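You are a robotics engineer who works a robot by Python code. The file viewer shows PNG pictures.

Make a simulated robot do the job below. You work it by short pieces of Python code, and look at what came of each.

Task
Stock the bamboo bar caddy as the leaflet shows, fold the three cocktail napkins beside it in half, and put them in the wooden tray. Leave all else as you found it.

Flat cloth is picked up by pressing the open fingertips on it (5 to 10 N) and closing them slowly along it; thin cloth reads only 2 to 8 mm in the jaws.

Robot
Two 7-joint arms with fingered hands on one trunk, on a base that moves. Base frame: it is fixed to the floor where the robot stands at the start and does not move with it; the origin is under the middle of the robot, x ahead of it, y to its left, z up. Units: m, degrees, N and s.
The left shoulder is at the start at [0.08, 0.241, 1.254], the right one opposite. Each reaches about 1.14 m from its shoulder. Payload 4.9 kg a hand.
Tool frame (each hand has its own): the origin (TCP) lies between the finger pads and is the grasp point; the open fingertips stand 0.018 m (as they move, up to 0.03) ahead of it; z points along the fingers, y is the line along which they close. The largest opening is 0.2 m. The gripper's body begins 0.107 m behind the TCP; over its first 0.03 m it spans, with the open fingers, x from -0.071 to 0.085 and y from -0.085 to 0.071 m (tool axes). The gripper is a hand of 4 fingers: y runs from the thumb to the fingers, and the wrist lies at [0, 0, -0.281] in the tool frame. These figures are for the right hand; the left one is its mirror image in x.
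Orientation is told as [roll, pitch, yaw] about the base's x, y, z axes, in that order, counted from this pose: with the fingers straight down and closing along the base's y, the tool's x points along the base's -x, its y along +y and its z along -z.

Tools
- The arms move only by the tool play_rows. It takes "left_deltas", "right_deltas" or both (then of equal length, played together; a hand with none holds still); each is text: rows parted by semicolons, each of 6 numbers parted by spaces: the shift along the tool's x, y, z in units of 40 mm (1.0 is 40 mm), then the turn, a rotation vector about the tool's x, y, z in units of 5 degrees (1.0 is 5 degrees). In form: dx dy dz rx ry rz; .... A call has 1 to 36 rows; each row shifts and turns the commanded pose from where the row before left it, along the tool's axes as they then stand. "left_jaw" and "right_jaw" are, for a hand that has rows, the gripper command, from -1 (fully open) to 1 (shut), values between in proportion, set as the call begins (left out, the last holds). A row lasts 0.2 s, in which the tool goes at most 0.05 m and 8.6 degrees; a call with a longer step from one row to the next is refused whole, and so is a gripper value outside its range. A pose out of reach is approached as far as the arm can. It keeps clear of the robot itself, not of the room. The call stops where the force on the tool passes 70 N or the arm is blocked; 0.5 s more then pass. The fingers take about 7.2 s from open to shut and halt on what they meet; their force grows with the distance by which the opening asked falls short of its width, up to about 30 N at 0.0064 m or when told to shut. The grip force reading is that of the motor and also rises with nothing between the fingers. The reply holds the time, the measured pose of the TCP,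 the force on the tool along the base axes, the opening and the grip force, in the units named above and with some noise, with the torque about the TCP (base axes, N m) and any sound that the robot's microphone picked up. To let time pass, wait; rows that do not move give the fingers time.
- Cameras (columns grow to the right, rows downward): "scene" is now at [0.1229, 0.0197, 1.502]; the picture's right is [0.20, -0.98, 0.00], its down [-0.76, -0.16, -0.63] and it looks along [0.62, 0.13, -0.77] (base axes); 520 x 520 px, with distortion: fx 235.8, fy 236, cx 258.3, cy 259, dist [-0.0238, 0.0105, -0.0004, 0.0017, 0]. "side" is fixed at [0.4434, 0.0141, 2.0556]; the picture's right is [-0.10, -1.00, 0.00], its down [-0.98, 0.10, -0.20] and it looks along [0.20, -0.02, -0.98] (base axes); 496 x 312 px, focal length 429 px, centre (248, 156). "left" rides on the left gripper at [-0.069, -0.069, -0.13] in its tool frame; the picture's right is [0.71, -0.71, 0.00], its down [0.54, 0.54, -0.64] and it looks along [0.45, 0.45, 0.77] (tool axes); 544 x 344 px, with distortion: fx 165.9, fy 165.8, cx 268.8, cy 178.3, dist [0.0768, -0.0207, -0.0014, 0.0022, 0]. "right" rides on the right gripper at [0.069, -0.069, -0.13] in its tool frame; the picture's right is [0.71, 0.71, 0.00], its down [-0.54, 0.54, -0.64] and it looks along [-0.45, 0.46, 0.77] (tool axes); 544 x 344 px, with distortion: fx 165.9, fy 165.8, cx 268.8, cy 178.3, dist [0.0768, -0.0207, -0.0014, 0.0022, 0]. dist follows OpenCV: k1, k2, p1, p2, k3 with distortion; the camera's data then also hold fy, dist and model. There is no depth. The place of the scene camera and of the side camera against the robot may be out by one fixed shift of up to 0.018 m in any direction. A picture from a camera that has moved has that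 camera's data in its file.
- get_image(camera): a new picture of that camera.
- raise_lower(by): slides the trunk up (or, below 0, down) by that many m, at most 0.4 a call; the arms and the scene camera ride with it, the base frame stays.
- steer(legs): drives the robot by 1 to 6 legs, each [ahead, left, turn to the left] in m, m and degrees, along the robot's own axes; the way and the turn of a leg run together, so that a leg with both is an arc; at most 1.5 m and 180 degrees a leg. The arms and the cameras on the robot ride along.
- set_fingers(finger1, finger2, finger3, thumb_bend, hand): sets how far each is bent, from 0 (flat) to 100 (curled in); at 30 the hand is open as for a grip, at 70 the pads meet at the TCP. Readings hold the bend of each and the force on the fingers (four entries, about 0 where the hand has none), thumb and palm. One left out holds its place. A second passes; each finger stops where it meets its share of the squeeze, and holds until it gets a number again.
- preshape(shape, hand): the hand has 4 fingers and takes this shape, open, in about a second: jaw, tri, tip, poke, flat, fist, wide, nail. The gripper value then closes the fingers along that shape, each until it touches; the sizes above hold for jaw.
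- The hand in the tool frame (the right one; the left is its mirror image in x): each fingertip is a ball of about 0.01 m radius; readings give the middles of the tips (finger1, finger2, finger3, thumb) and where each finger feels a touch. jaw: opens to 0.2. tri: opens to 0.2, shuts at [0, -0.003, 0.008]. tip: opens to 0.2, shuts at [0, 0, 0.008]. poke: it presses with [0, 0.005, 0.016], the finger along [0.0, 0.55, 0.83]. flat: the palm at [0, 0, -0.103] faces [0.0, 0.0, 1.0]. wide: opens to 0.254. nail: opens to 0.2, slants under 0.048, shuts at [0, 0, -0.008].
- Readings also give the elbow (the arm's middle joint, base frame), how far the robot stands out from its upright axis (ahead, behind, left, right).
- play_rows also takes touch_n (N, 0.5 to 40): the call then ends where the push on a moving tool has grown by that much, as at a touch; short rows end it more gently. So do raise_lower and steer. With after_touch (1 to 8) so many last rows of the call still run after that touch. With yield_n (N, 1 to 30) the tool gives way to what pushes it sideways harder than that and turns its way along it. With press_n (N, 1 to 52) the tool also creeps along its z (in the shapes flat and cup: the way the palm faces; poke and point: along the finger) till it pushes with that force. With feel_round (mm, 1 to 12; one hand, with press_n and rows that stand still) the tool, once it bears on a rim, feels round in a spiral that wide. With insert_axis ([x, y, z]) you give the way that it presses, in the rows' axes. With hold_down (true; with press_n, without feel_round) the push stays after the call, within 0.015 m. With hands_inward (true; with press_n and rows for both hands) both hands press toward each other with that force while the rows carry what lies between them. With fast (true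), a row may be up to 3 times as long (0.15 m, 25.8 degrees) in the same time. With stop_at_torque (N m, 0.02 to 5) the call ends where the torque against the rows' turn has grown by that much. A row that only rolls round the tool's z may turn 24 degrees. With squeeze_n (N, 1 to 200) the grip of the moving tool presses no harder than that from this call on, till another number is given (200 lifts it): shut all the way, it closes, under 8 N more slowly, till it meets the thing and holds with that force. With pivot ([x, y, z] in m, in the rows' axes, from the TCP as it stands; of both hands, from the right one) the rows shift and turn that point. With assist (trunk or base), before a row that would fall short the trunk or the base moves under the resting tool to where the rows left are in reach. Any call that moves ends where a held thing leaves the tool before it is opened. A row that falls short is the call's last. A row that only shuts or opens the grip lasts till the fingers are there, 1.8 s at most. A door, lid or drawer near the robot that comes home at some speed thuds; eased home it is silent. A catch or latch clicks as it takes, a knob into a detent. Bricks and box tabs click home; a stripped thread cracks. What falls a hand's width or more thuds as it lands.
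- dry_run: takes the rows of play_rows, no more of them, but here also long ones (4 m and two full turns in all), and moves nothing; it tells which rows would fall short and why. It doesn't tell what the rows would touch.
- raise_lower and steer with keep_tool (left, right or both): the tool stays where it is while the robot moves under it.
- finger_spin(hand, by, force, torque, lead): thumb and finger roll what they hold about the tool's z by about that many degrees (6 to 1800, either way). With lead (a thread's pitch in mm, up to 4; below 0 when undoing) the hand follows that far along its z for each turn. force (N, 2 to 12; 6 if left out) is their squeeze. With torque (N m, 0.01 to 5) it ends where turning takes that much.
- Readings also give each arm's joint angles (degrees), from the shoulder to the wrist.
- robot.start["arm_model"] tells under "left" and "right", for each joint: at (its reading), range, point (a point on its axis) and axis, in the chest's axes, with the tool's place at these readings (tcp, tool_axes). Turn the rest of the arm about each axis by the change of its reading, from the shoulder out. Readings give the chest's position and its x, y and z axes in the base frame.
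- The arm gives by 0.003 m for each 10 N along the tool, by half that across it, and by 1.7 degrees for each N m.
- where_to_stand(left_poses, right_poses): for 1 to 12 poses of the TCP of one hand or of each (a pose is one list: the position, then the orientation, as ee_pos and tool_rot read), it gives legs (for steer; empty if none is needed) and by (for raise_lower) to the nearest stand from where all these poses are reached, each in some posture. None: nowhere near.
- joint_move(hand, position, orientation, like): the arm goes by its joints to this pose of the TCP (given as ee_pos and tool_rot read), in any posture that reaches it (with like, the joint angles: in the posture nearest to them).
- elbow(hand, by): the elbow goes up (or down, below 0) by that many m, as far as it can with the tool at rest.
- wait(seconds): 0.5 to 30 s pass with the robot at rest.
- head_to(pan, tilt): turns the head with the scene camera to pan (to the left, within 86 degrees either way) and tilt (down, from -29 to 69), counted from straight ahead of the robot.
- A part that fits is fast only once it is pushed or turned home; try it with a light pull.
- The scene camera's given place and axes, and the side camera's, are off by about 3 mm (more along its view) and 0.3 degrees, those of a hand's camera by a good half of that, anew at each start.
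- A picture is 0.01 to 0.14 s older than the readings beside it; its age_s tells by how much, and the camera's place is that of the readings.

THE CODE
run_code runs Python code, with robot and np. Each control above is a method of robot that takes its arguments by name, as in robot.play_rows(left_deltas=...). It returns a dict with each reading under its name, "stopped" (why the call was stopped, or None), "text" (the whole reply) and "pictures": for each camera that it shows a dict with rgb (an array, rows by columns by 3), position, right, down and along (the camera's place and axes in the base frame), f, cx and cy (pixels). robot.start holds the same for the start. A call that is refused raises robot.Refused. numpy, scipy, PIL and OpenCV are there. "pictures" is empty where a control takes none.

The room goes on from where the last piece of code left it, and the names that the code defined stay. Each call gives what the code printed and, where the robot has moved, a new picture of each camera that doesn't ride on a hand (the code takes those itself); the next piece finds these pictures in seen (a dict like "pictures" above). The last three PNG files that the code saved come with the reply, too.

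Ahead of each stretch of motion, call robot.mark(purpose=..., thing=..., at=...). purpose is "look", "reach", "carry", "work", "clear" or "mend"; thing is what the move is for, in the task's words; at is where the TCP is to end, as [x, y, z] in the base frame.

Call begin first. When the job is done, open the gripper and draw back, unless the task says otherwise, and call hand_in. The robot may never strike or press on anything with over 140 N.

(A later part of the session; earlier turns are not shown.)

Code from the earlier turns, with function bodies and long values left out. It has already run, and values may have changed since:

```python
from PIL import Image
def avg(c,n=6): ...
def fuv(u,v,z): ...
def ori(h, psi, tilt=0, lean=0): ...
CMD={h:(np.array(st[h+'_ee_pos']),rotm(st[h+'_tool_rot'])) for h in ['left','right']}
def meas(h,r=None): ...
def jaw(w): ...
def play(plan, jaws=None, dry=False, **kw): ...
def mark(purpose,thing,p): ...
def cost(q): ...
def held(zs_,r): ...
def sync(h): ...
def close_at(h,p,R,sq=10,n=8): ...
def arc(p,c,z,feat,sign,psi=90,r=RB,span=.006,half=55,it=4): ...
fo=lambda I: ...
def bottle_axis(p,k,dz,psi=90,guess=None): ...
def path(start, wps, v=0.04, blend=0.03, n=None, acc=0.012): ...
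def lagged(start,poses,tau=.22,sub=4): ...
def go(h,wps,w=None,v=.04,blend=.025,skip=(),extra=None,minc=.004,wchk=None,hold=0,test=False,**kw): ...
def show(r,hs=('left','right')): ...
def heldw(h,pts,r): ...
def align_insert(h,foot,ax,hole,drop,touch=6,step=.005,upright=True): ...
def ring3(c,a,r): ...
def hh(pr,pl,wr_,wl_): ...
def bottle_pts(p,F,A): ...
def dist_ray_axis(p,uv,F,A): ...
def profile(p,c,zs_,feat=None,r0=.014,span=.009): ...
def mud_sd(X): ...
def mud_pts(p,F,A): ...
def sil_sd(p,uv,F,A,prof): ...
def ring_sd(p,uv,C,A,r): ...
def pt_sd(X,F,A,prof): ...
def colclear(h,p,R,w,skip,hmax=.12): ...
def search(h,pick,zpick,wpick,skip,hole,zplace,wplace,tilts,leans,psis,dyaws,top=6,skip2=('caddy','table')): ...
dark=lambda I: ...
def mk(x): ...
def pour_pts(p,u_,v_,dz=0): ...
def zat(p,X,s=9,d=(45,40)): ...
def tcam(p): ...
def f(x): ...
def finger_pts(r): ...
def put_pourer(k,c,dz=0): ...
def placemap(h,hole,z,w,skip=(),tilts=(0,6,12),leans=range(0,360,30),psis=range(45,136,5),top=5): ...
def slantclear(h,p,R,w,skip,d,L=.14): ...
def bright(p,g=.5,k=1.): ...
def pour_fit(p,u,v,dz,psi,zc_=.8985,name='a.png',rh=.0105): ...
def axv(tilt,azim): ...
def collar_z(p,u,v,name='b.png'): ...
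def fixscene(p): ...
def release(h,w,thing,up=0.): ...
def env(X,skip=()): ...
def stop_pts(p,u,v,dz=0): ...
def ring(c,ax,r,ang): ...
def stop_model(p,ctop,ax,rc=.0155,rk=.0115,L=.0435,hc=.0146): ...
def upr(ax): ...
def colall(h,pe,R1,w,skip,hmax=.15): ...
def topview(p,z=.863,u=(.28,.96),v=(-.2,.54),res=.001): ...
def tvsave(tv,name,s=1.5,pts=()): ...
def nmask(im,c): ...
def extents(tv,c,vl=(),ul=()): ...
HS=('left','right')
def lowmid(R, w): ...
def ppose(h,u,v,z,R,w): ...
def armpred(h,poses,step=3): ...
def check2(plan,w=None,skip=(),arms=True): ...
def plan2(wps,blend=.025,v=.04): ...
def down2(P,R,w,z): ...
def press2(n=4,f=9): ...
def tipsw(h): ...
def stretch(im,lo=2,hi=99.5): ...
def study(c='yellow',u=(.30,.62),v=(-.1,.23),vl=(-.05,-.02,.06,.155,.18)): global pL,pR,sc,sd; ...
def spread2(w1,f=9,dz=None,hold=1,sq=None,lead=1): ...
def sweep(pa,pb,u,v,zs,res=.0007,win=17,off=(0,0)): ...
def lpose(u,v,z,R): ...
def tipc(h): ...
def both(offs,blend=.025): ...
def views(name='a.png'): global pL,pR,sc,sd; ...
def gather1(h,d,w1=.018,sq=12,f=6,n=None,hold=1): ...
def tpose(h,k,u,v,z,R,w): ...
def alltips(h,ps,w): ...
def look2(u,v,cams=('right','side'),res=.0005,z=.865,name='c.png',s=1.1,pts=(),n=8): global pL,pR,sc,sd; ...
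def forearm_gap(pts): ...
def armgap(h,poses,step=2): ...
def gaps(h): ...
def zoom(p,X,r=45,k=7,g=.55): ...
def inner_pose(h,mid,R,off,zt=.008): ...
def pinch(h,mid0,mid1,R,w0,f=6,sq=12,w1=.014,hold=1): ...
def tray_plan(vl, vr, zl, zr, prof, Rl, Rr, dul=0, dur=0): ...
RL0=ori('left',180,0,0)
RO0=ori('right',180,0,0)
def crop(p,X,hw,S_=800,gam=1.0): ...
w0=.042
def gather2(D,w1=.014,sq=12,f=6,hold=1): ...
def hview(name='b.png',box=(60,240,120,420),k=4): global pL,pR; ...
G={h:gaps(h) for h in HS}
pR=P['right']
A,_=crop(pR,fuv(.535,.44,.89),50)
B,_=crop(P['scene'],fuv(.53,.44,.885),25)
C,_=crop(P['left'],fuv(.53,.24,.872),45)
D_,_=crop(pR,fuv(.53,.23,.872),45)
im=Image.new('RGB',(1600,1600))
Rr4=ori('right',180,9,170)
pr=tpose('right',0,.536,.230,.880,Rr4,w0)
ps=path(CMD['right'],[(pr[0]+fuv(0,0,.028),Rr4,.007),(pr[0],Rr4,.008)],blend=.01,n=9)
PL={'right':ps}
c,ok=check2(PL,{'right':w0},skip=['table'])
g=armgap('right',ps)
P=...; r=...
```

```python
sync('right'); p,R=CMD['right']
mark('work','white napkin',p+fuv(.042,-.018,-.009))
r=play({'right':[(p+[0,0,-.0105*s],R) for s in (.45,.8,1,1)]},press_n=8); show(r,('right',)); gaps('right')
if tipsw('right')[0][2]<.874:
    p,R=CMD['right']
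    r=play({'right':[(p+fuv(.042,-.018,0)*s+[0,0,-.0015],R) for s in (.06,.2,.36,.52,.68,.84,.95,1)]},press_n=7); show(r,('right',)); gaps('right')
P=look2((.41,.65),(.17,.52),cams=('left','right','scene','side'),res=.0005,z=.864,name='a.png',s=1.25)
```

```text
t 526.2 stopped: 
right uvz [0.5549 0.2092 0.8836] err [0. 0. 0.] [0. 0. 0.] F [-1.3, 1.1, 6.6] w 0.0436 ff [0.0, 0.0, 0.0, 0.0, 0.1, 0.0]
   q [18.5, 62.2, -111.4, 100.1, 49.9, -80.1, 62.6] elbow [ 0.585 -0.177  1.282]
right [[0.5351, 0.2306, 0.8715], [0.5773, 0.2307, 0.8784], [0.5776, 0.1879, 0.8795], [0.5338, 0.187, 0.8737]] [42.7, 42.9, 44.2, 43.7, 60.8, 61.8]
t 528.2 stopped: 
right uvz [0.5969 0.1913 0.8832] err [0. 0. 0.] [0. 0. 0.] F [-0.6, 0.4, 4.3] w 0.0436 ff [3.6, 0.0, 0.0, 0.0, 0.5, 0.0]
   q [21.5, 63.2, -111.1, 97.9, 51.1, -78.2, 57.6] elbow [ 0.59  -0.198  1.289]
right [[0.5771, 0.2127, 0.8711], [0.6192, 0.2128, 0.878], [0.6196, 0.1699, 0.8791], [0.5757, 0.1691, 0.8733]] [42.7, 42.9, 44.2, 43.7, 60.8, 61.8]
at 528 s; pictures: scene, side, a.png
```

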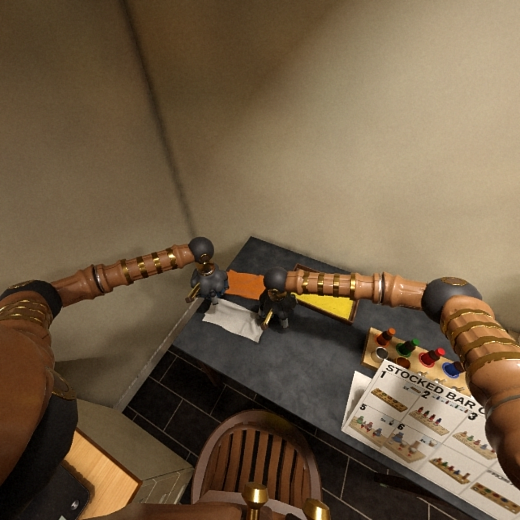

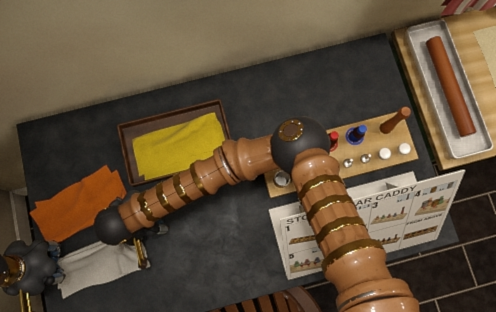

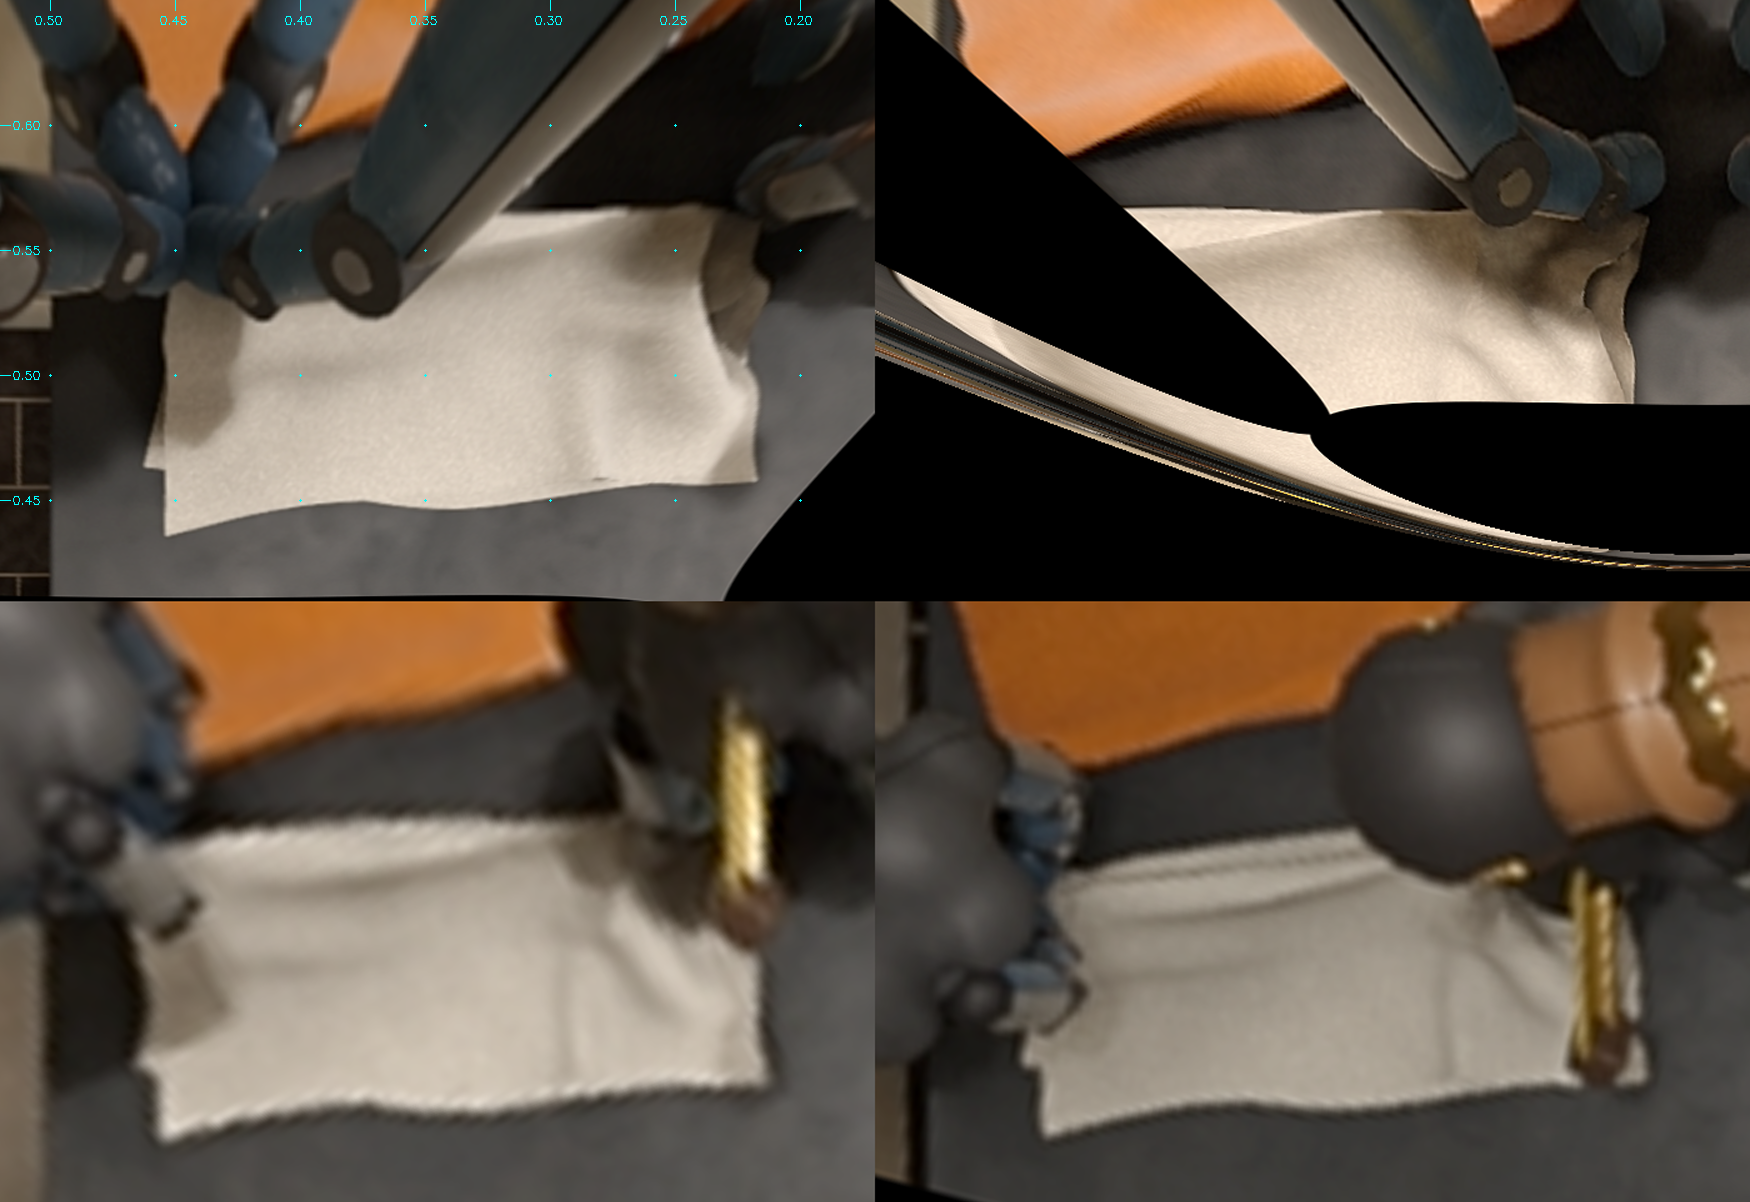

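```python
sync('right'); a=meas('right')[0]
Rr5=ori('right',168,0,0)
pr=tpose('right',0,.527,.243,.8735,Rr5,.0436); print(alltips('right',pr,.0436))
ps=path(CMD['right'],[(a+fuv(-.003,0,.026),Rr4,.02),(pr[0]+fuv(0,0,.028),Rr5,.025),(pr[0],Rr5,.012)],blend=.015)
PL={'right':ps}
c,ok=check2(PL,skip=['table']); g=armgap('right',ps)
print(hh(pr,meas('left'),.0436,.015))
if ok and g>.02 and c>.01:
    mark('reach','white napkin',pr[0])
    r=play(PL); sync('right'); p,R=CMD['right']
    r=play({'right':[(p+[0,0,-.002],R),(p+[0,0,-.003],R),(p+[0,0,-.003],R)]},press_n=7); show(r,('right',)); gaps('right')
    P=look2((.45,.65),(.15,.35),cams=('right','left'),res=.0003,z=.864,name='a.png',s=1.1)
```

```text
[[0.527  0.243  0.8735]
 [0.571  0.2336 0.8735]
 [0.5616 0.1897 0.8735]
 [0.5176 0.199  0.8735]]
right 8 rows [('tray', 35), ('easel', 270), ('caddy', 276), ('card', 285)] (array([  20.,   58., -106.,   96.,   56.,  -79.,   66.]), array([ 0.572, -0.186,  1.26 ]), [('tray', 41), ('card', 71), ('orange_c', 197)])
every row is in reach
forearm-card gap [129.0, 127.0, 113.0, 101.0, 96.0] elbow [ 0.572 -0.186  1.26 ] q [  20.   58. -106.   96.   56.  -79.   66.]
0.09377592651550071
t 531.3 stopped: 
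right uvz [0.5443 0.2168 0.8807] err [0. 0. 0.] [0. 0. 0.] F [-1.4, -0.9, 8.9] w 0.0432 ff [0.1, 0.0, 0.0, 0.0, 0.0, 0.1]
   q [20.8, 58.0, -106.3, 97.2, 55.2, -80.0, 66.3] elbow [ 0.571 -0.191  1.256]
right [[0.5277, 0.2425, 0.8726], [0.5697, 0.2336, 0.873], [0.5612, 0.1916, 0.8727], [0.5179, 0.2, 0.8726]] [42.9, 42.9, 44.2, 43.6, 60.9, 61.8]
at 531 s; pictures: scene, side, a.png
```

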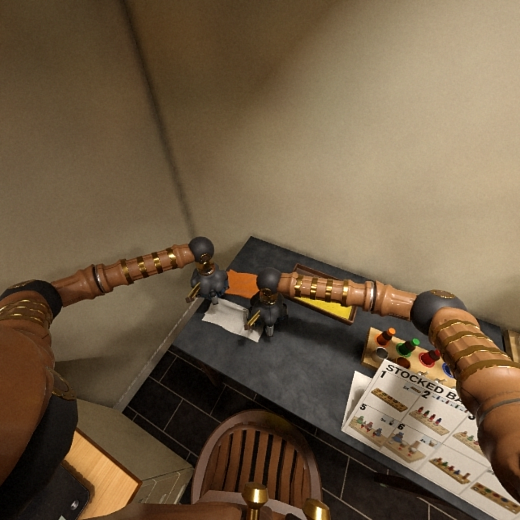

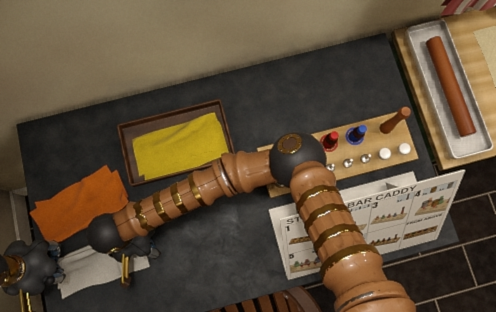

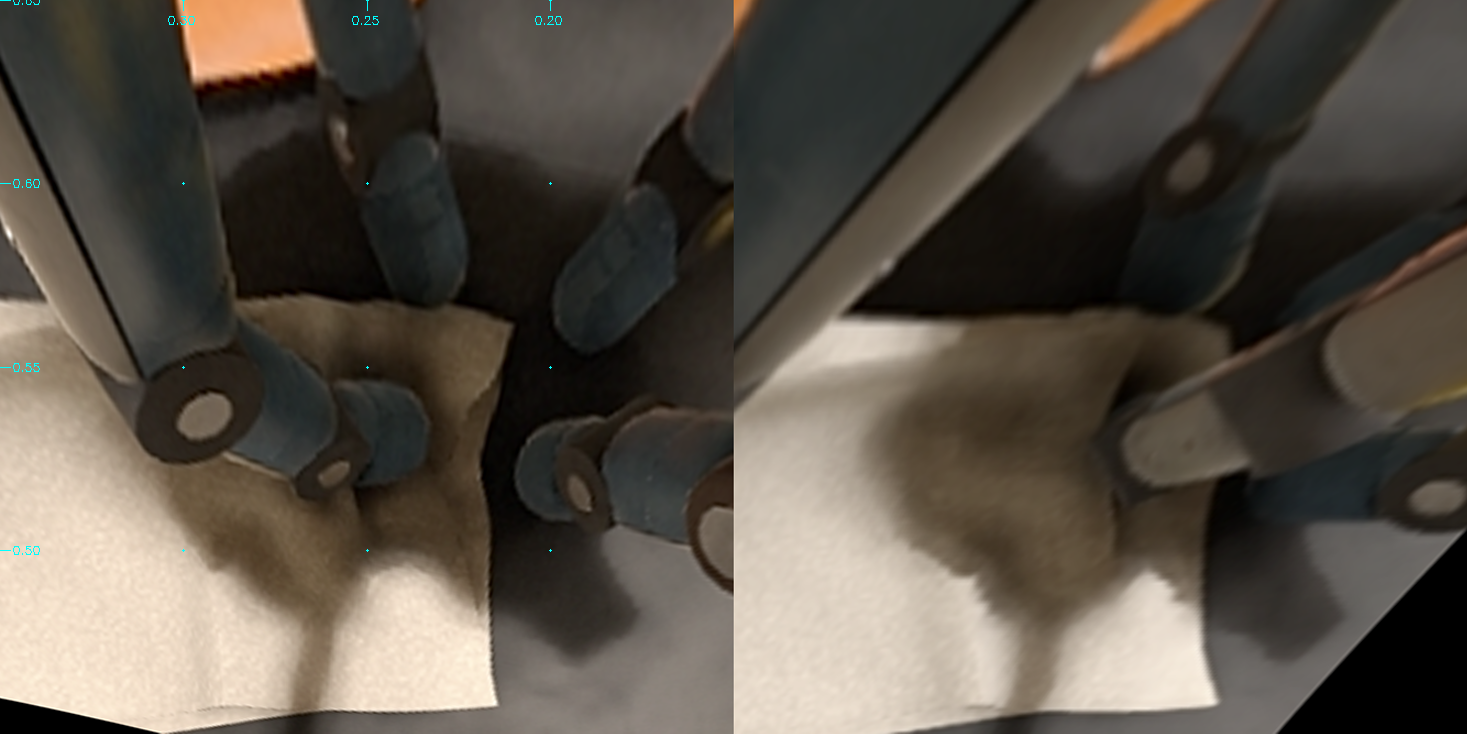

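```python
def az(a): return fuv(np.cos(np.radians(a)),np.sin(np.radians(a)),0)
print(az(0),fuv(0,0,0))
d=az(168)*.010+az(78)*.010+np.array([0,0,-.003])
r=gather2({'right':d}); show(r,('right',)); gaps('right')
sync('right')
r=play({'right':[CMD['right']]*3},{'right':1},press_n=3,squeeze_n=12); show(r,('right',)); g=gaps('right')
P=look2((.45,.65),(.15,.35),cams=('right','left'),res=.0003,z=.864,name='a.png',s=1.1)
```

```text
[0.9868 0.1617 0.    ] [0. 0. 0.]
t 533.0 stopped: 
right uvz [0.5372 0.2276 0.8783] err [0. 0. 0.] [0. 0. 0.] F [2.6, -0.4, 6.3] w 0.0186 ff [0.0, 0.0, 0.0, 0.0, 0.0, 0.0]
   q [18.8, 57.4, -105.6, 96.3, 54.8, -80.6, 67.3] elbow [ 0.568 -0.177  1.253]
right [[0.5308, 0.2379, 0.8727], [0.5496, 0.2346, 0.8742], [0.5431, 0.2168, 0.873], [0.5248, 0.2201, 0.8724]] [19.1, 19.0, 18.6, 18.8, 24.4, 28.8]
t 533.9 stopped: 
right uvz [0.5373 0.2284 0.8792] err [0. 0. 0.] [0. 0. 0.] F [1.5, -0.3, 4.0] w 0.0178 ff [0.1, 0.1, 0.0, 0.0, 0.1, 0.0]
   q [18.8, 57.5, -105.4, 96.3, 54.9, -80.6, 67.3] elbow [ 0.568 -0.177  1.253]
right [[0.5309, 0.2387, 0.8736], [0.5497, 0.2354, 0.8751], [0.5434, 0.2164, 0.8742], [0.525, 0.2209, 0.8733]] [19.1, 20.0, 19.0, 18.8, 25.6, 28.8]
at 534 s; pictures: scene, side, a.png
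```

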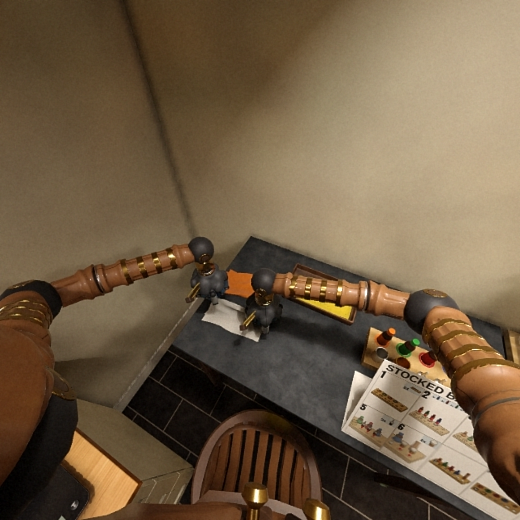

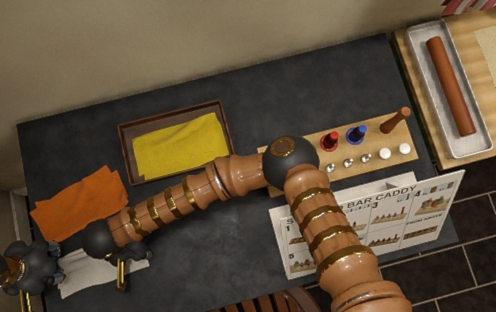

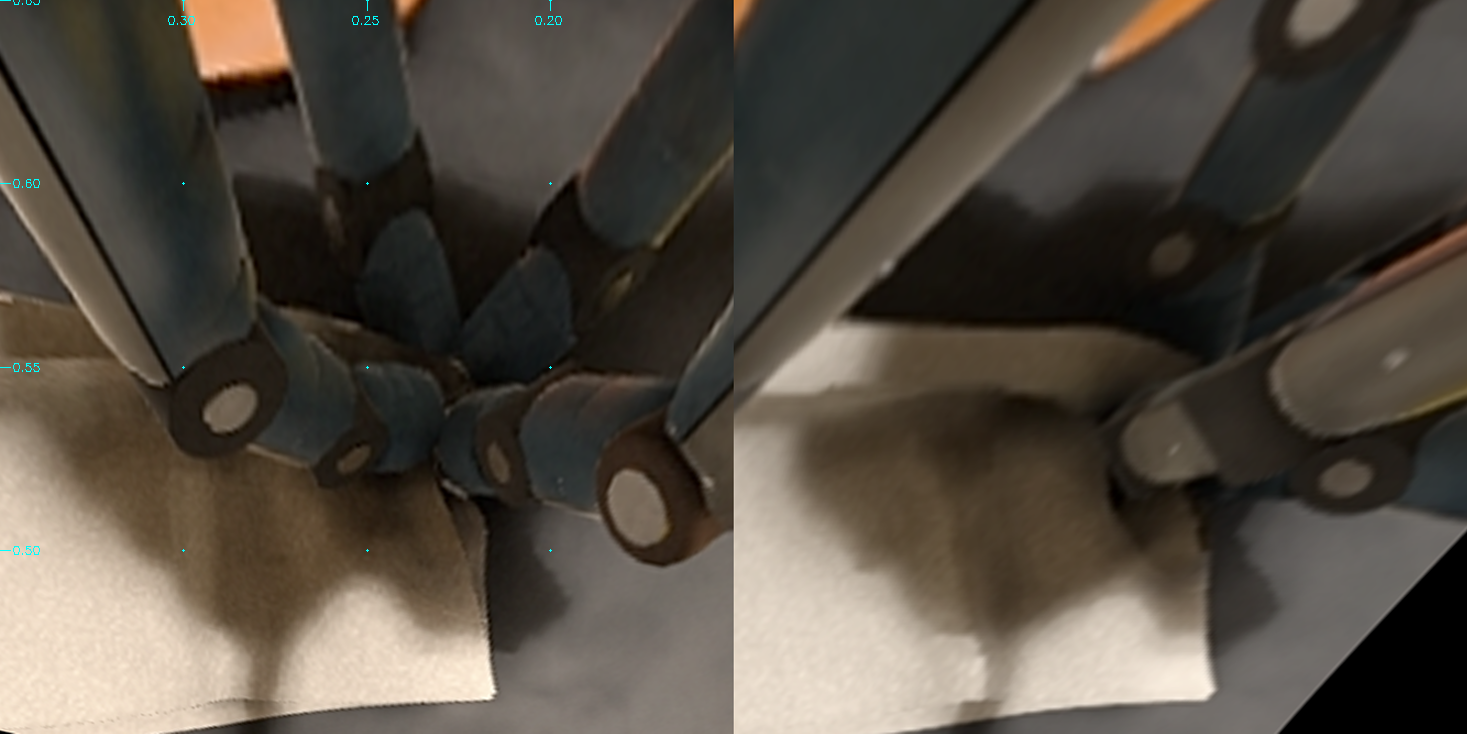

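```python
print([ (j['range']) for j in robot.start['arm_model']['left']['joints']] if 'joints' in robot.start['arm_model']['left'] else robot.start['arm_model']['left'])
RrT=ori('right',180,8,90)
def carry_plan(Ll,Lr,blend=.04):
    return plan2({'left':[(fuv(*w[:3]),w[3],w[4]) for w in Ll],'right':[(fuv(*w[:3]),w[3],w[4]) for w in Lr]},blend=blend)
for h in HS: sync(h)
# first: the right end rises to the height of the left one
PL1=plan2({'right':[(fuv(.529,.226,.921),RO0,.012)]})
c,ok=check2(PL1,skip=['table']); g=armgap('right',PL1['right'])
if ok and g>.02:
    mark('carry','white napkin',fuv(.61,-.045,1.018))
    r=play(PL1); show(r); gaps('right'); gaps('left')
    hview(box=(40,260,40,500),k=2.8)
```

```text
{'at': [58.5, 104.72, -79.59, 96.05, 105.76, -98.32, 130.11], 'range': [[-107.0, 107.0], [-66.0, 124.0], [-147.0, 147.0], [2.0, 147.0], [-164.0, 164.0], [-115.0, 115.0], [-172.0, 172.0]], 'point': [[0.0739, 0.2394, 0.1111], [0.0744, 0.2395, 0.0008], [0.142, 0.3501, 0.0353], [0.3336, 0.5853, 0.1232], [0.4578, 0.5326, 0.1543], [0.6701, 0.3538, 0.1963], [0.6706, 0.354, 0.1263]], 'axis': [[-0.0045, -0.0012, 1.0], [0.8527, -0.5225, 0.0032], [-0.5042, -0.8244, -0.2573], [0.2888, 0.1198, -0.9499], [-0.7563, 0.6369, -0.1496], [-0.6435, -0.7655, -0.0063], [-0.0078, -0.0017, 1.0]], 'slides': [False, False, False, False, False, False, False], 'tcp': [0.6722, 0.3543, -0.0844], 'tool_axes': [[-1.0, -0.001, -0.0078], [-0.001, 1.0, 0.0017], [0.0078, 0.0017, -1.0]]}
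right 6 rows [('tray', 93), ('card', 300), ('easel', 308), ('caddy', 311)] (array([  19.,   61., -105.,  101.,   59.,  -82.,   58.]), array([ 0.585, -0.178,  1.28 ]), [('card', 71), ('tray', 94), ('orange_c', 196)])
every row is in reach
forearm-card gap [95.0, 106.0, 116.0, 121.0] elbow [ 0.585 -0.178  1.28 ] q [  19.   62. -105.  101.   59.  -82.   58.]
t 535.4 stopped: 
left uvz [0.5259 0.4446 0.9214] err [ 0.  -0.2  0.1] [0. 0. 0.] F [-1.3, -0.7, 0.1] w 0.0146 ff [0.0, 0.0, 0.1, 0.1, 0.1, 0.0]
   q [66.1, 60.8, -109.0, 109.0, 55.8, -83.7, -10.2] elbow [0.168 0.645 1.273]
right uvz [0.5285 0.2252 0.9208] err [-0.4 -0.9 -0.2] [-0.   0.1  0. ] F [1.5, -1.8, 0.3] w 0.0176 ff [0.0, 0.0, 0.0, 0.0, 0.1, 0.0]
   q [19.4, 61.0, -105.0, 101.6, 58.2, -82.7, 58.3] elbow [ 0.583 -0.182  1.277]
right [[0.52, 0.2339, 0.9153], [0.5391, 0.2346, 0.9166], [0.5367, 0.2172, 0.9156], [0.519, 0.2157, 0.9148]] [19.1, 17.7, 17.8, 18.2, 23.6, 27.7]
left [[0.5176, 0.4371, 0.9164], [0.5357, 0.438, 0.9157], [0.5319, 0.4519, 0.9183], [0.5176, 0.453, 0.9159]] [18.1, 14.6, 14.5, 16.0, 20.7, 23.5]
at 535 s; pictures: scene, side, b.png
```

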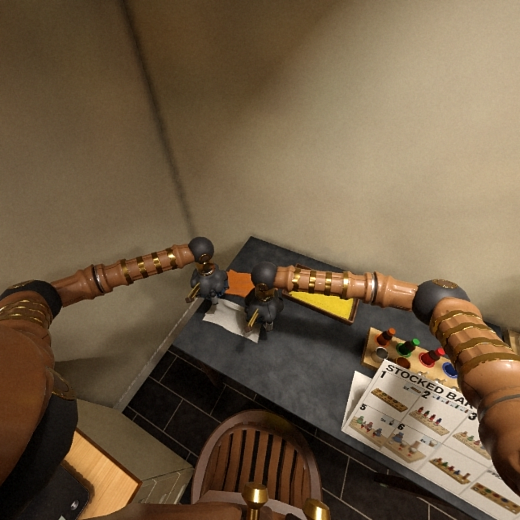

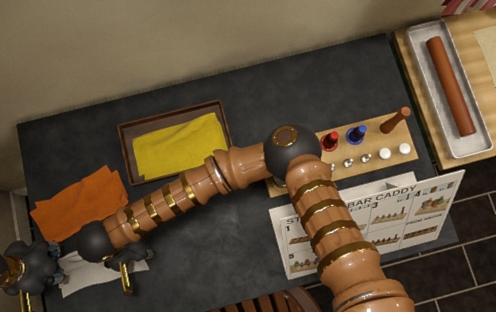

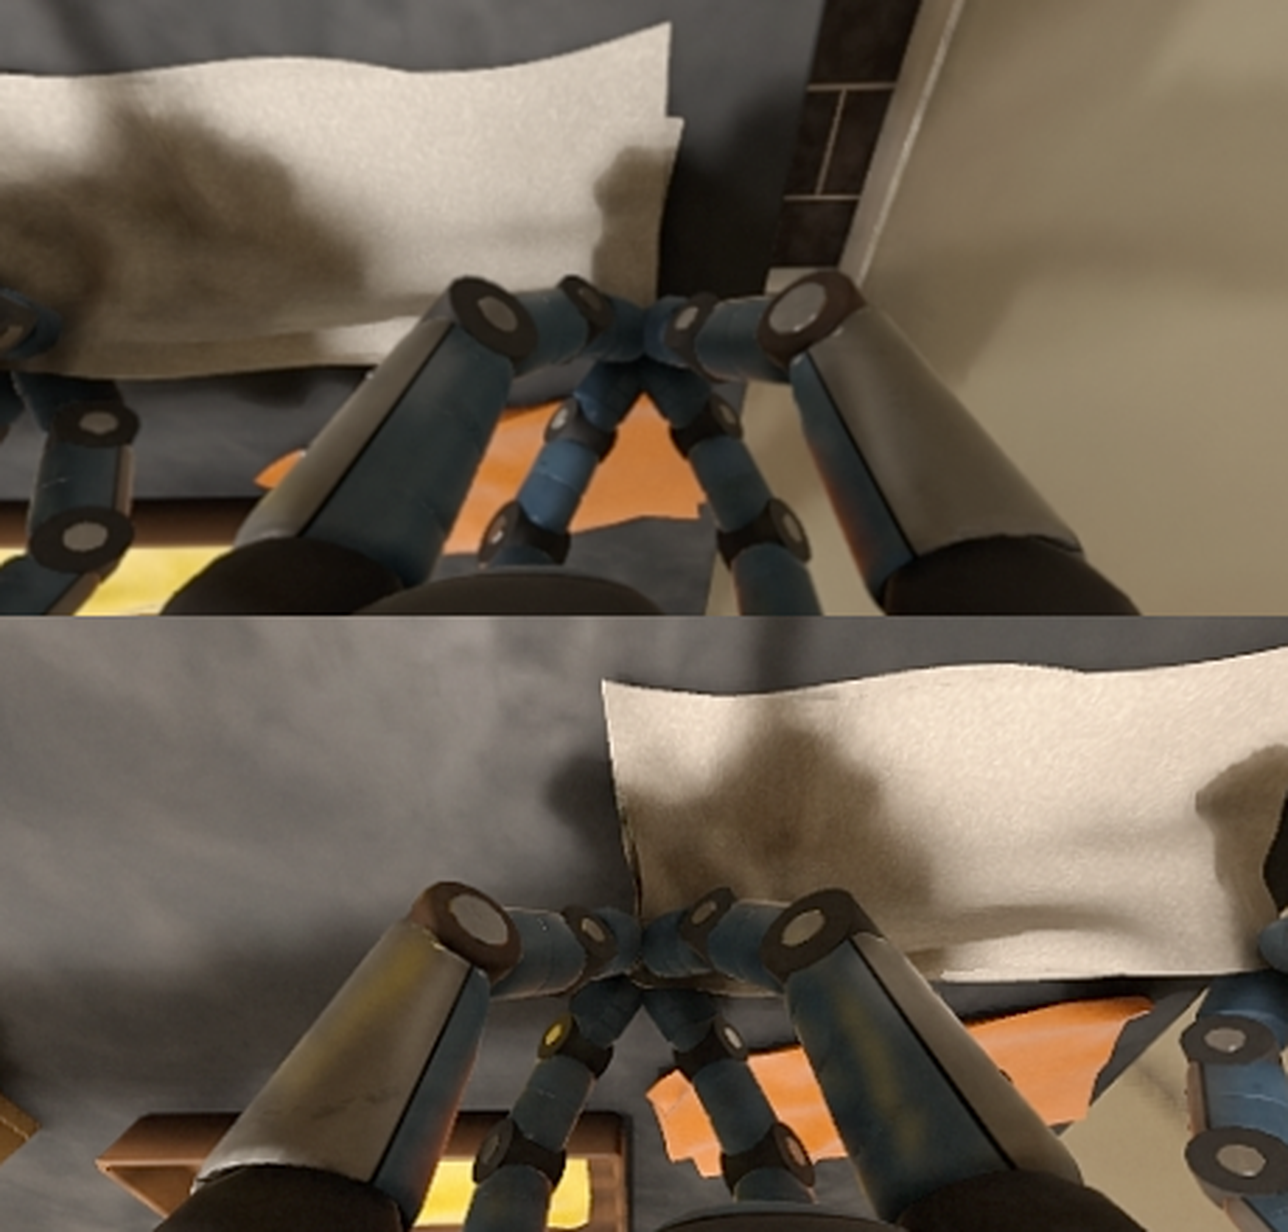

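```python
PL=carry_plan([(.515,.443,.975,RL0,.016),(.525,.40,1.018,RL0,.022),(.58,.215,1.02,RL0,.028),(.61,.174,1.018,RL0,.02)],
              [(.517,.224,.975,RO0,.016),(.527,.181,1.018,RO0,.022),(.58,-.004,1.02,RrT,.028),(.61,-.045,1.018,RrT,.02)])
dd=[np.linalg.norm(a[0]-b[0]) for a,b in zip(PL['left'],PL['right'])]; print(np.round(dd,4))
c,ok=check2(PL,skip=['table']); g=armgap('right',PL['right'])
```

```text
[0.2193 0.2192 0.219  0.2187 0.2185 0.2183 0.2183 0.2183 0.2184 0.2185 0.2186 0.2187 0.2188 0.2189 0.219  0.219  0.219 ]
left 17 rows [('tray', 116), ('card', 263), ('wall', 276), ('steel', 308)] (array([ 29.,  60., -93., 106.,  61., -95.,  16.]), array([0.376, 0.516, 1.281]), [('tray', 112), ('lwall', 188), ('card', 262)])
right 17 rows [('card', 91), ('orange_c', 110), ('tray', 113), ('steel', 117)] (array([  51.,   75., -110.,  121.,   67.,  -89.,   44.]), array([ 0.566, -0.411,  1.375]), [('card', 86), ('orange_c', 103), ('tray', 109)])
hand-hand 61
every row is in reach
forearm-card gap [123.0, 137.0, 152.0, 165.0, 170.0, 172.0, 174.0, 177.0, 181.0, 181.0] elbow [ 0.566 -0.411  1.375] q [  51.   75. -110.  121.   67.  -89.   44.]
at 535 s; pictures: scene, side
```

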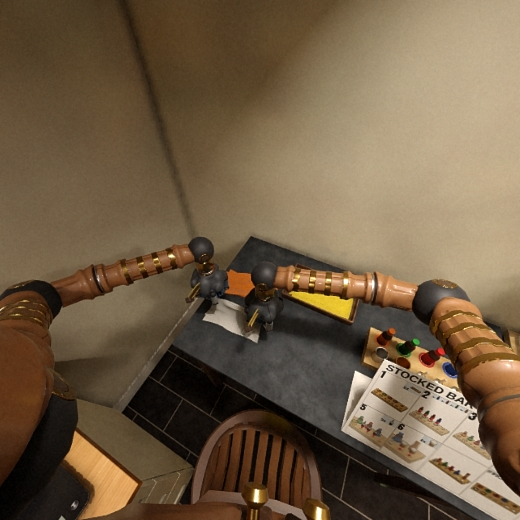

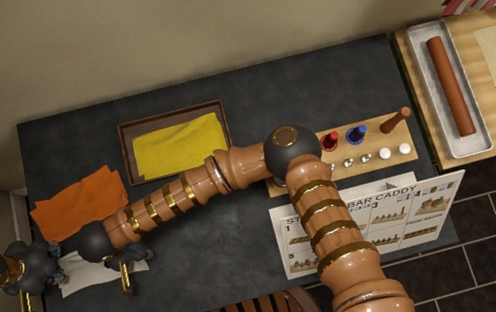

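```python
if ok and g>.02:
    r=play(PL); show(r); gaps('right'); gaps('left')
    hview(box=(20,280,20,520),k=2.6)
    sc=avg('scene',8); A,_=crop(sc,fuv(.62,.065,.95),55,1000); A.save('a.png')
```

```text
t 540.0 stopped: 
left uvz [0.6097 0.1732 1.0181] err [-0.1 -0.8  0.1] [-0.3  0.3 -0.1] F [-0.1, 0.4, -1.0] w 0.0146 ff [0.1, 0.0, 0.0, 0.0, 0.1, 0.0]
   q [30.0, 59.7, -92.5, 107.2, 59.6, -96.3, 16.0] elbow [0.37  0.516 1.275]
right uvz [ 0.611  -0.0448  1.0175] err [ 1.   0.4 -0.5] [ 0.2  0.1 -0.1] F [-0.7, -1.2, 2.7] w 0.0176 ff [0.0, 0.0, 0.0, 0.0, 0.0, 0.1]
   q [50.8, 75.3, -109.7, 121.1, 66.9, -89.5, 44.7] elbow [ 0.566 -0.412  1.375]
right [[0.6025, -0.037, 1.0109], [0.6216, -0.036, 1.012], [0.6192, -0.0535, 1.0134], [0.6015, -0.055, 1.0129]] [19.1, 17.7, 17.8, 18.2, 23.6, 27.7]
left [[0.6015, 0.1656, 1.013], [0.6196, 0.1666, 1.0125], [0.6157, 0.1805, 1.015], [0.6015, 0.1816, 1.0125]] [18.1, 14.6, 14.5, 16.0, 20.7, 23.5]
at 540 s; pictures: scene, side, b.png, a.png
```

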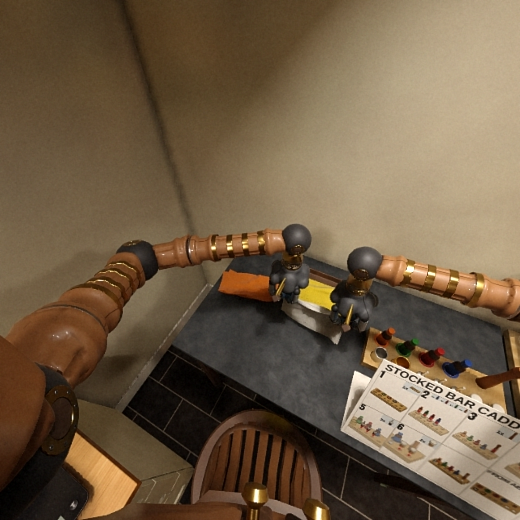

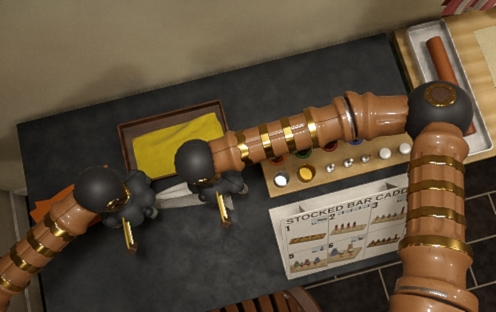

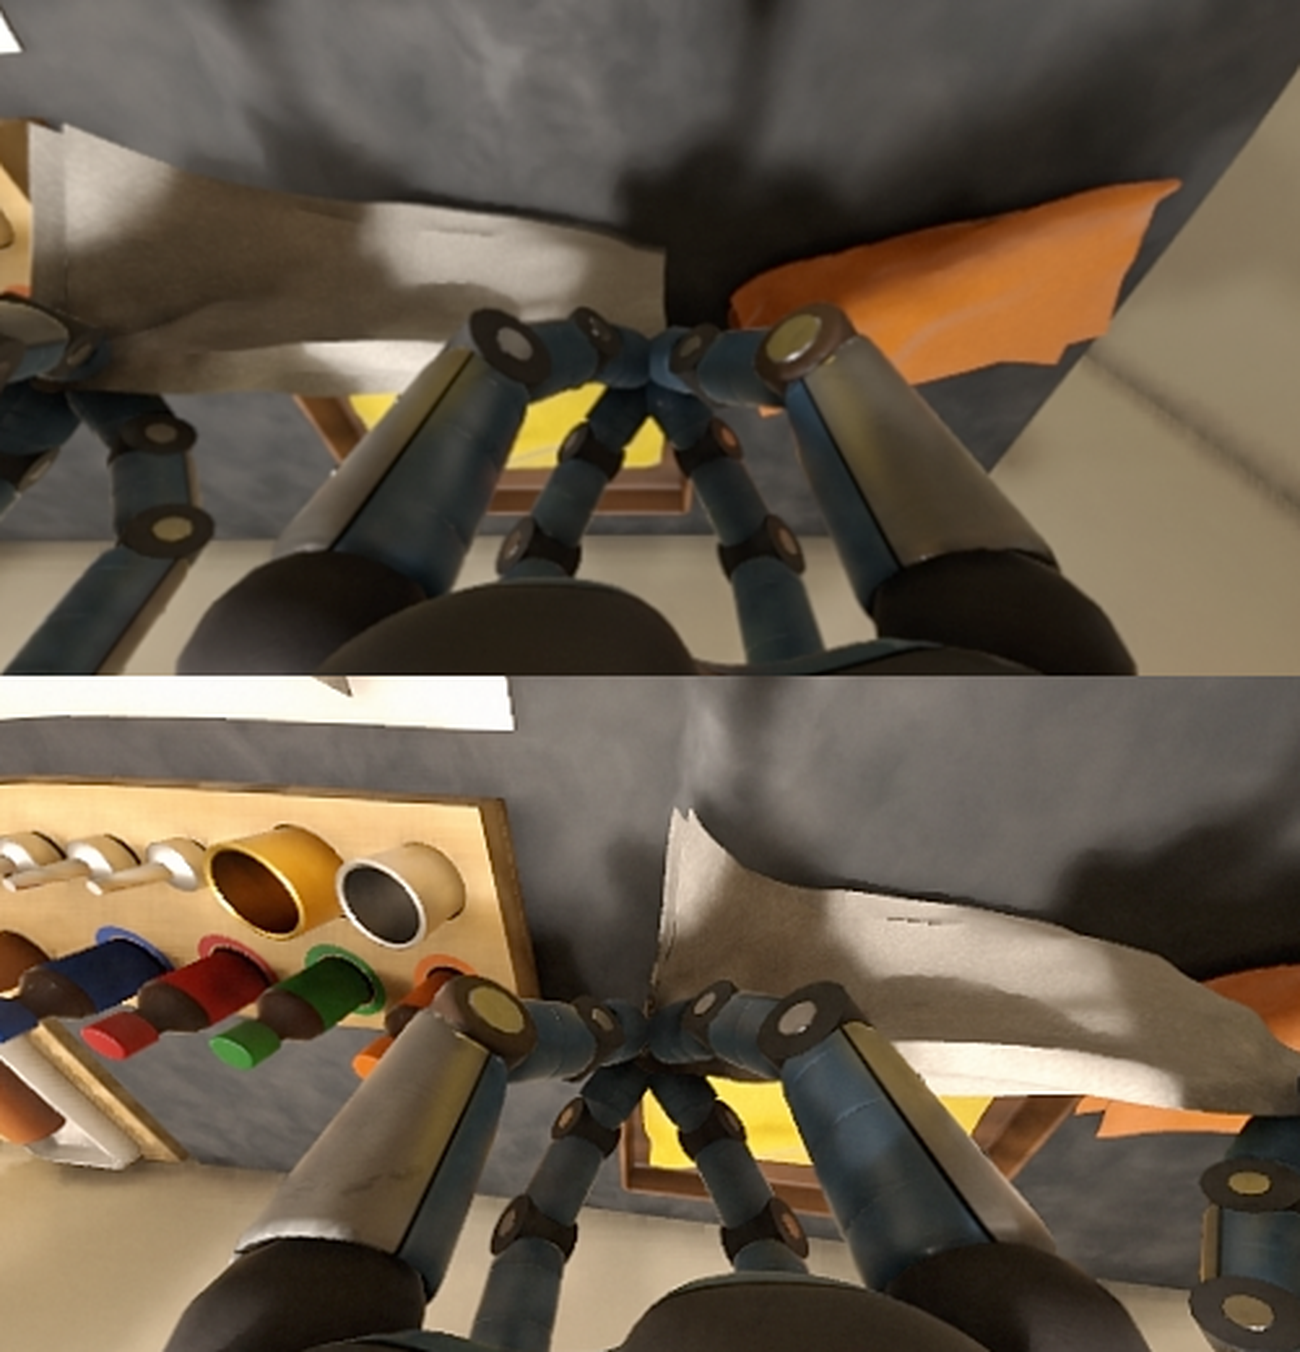

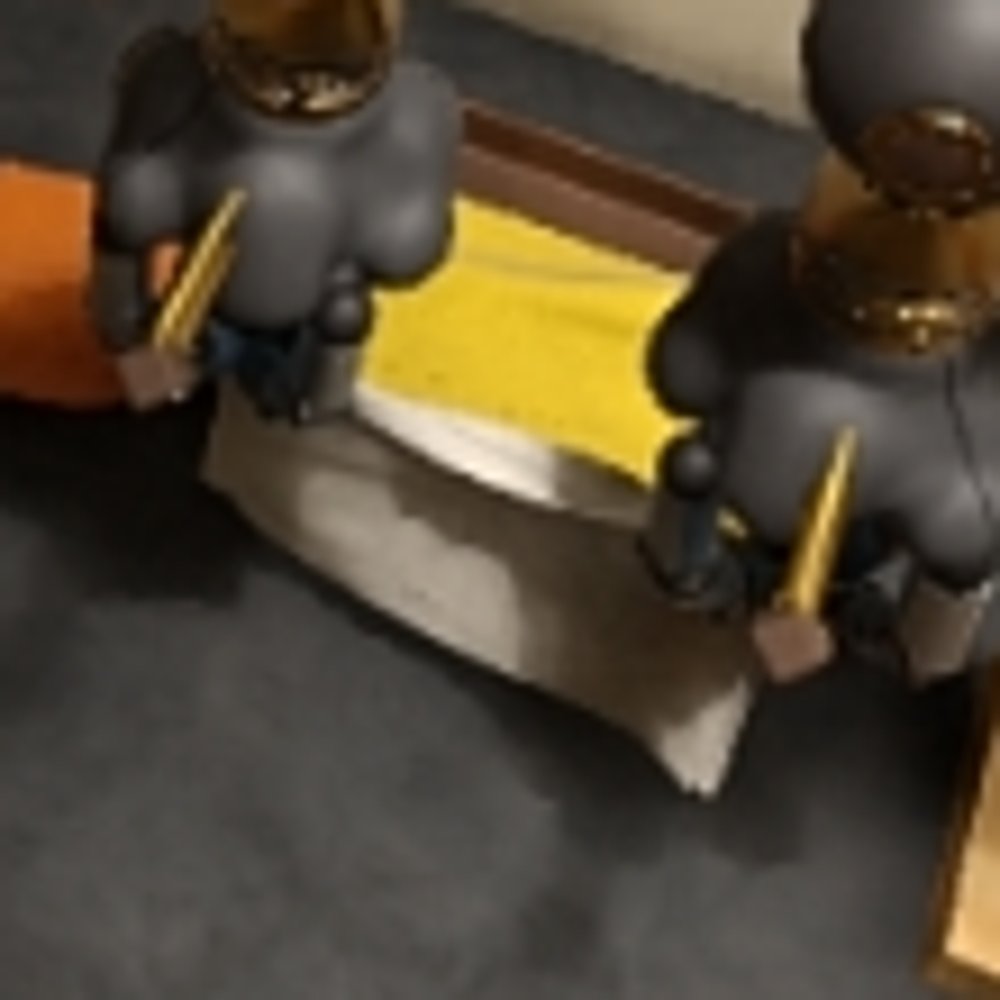

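```python
prof=[(.66,.985,.018),(.70,.951,.018),(.75,.930,.016),(.795,.920,.014),(.814,.914,.01)]
PL=tray_plan(.173,-.046,.0053,.006,prof,RL0,RrT)
c,ok=check2(PL,skip=['table']); g=armgap('right',PL['right'])
if ok and g>.02 and c>.002:
    mark('carry','white napkin',PL['left'][-1][0])
    r=play(PL); show(r); gaps('right'); gaps('left')
    P=look2((.62,.92),(-.13,.27),cams=('left','right','scene','side'),res=.0008,z=.876,name='a.png',s=1.5)
    hview(box=(20,240,20,520),k=2.6)
```

```text
left 16 rows [('tray', 12), ('wall', 72), ('card', 262), ('caddy', 277)] (array([  5.,  63., -84.,  53.,  65., -78., -11.]), array([0.461, 0.366, 1.302]), [('tray', 6), ('wall', 72), ('card', 266)])
right 16 rows [('tray', 12), ('wall', 72), ('caddy', 86), ('orange_c', 89)] (array([  39.,   71., -107.,   80.,   69.,  -78.,   18.]), array([ 0.596, -0.328,  1.345]), [('tray', 6), ('wall', 72), ('caddy', 80)])
hand-hand 60
every row is in reach
forearm-card gap [183.0, 186.0, 189.0, 190.0, 189.0, 190.0, 191.0, 191.0, 191.0] elbow [ 0.596 -0.328  1.345] q [  39.   71. -107.   80.   69.  -78.   18.]
t 542.7 stopped: stopped in row 10 (left hand): the held thing left the tool; the commanded pose is now the
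left uvz [0.7394 0.1728 0.94  ] err [0. 0. 0.] [0. 0. 0.] F [0.2, -0.5, 0.4] w 0.0066 ff [0.0, 0.0, 0.0, 0.0, 0.1, 0.0]
   q [16.6, 60.0, -88.0, 76.6, 60.3, -84.9, 0.8] elbow [0.422 0.441 1.281]
right uvz [ 0.7401 -0.0464  0.9405] err [0. 0. 0.] [0. 0. 0.] F [-1.2, -1.2, 0.1] w 0.0176 ff [0.0, 0.0, 0.1, 0.0, 0.0, 0.0]
   q [45.1, 72.5, -109.9, 96.6, 66.8, -80.7, 28.3] elbow [ 0.58  -0.371  1.355]
right [[0.7317, -0.0385, 0.9339], [0.7508, -0.0376, 0.9351], [0.7483, -0.0551, 0.9364], [0.7307, -0.0566, 0.9358]] [19.1, 17.7, 17.8, 18.2, 23.6, 27.7]
left [[0.7277, 0.1611, 0.9324], [0.7507, 0.1601, 0.9318], [0.7478, 0.1821, 0.9315], [0.7319, 0.1805, 0.9314]] [23.0, 22.2, 15.9, 19.9, 29.0, 27.7]
at 543 s; pictures: scene, side, a.png, b.png
```

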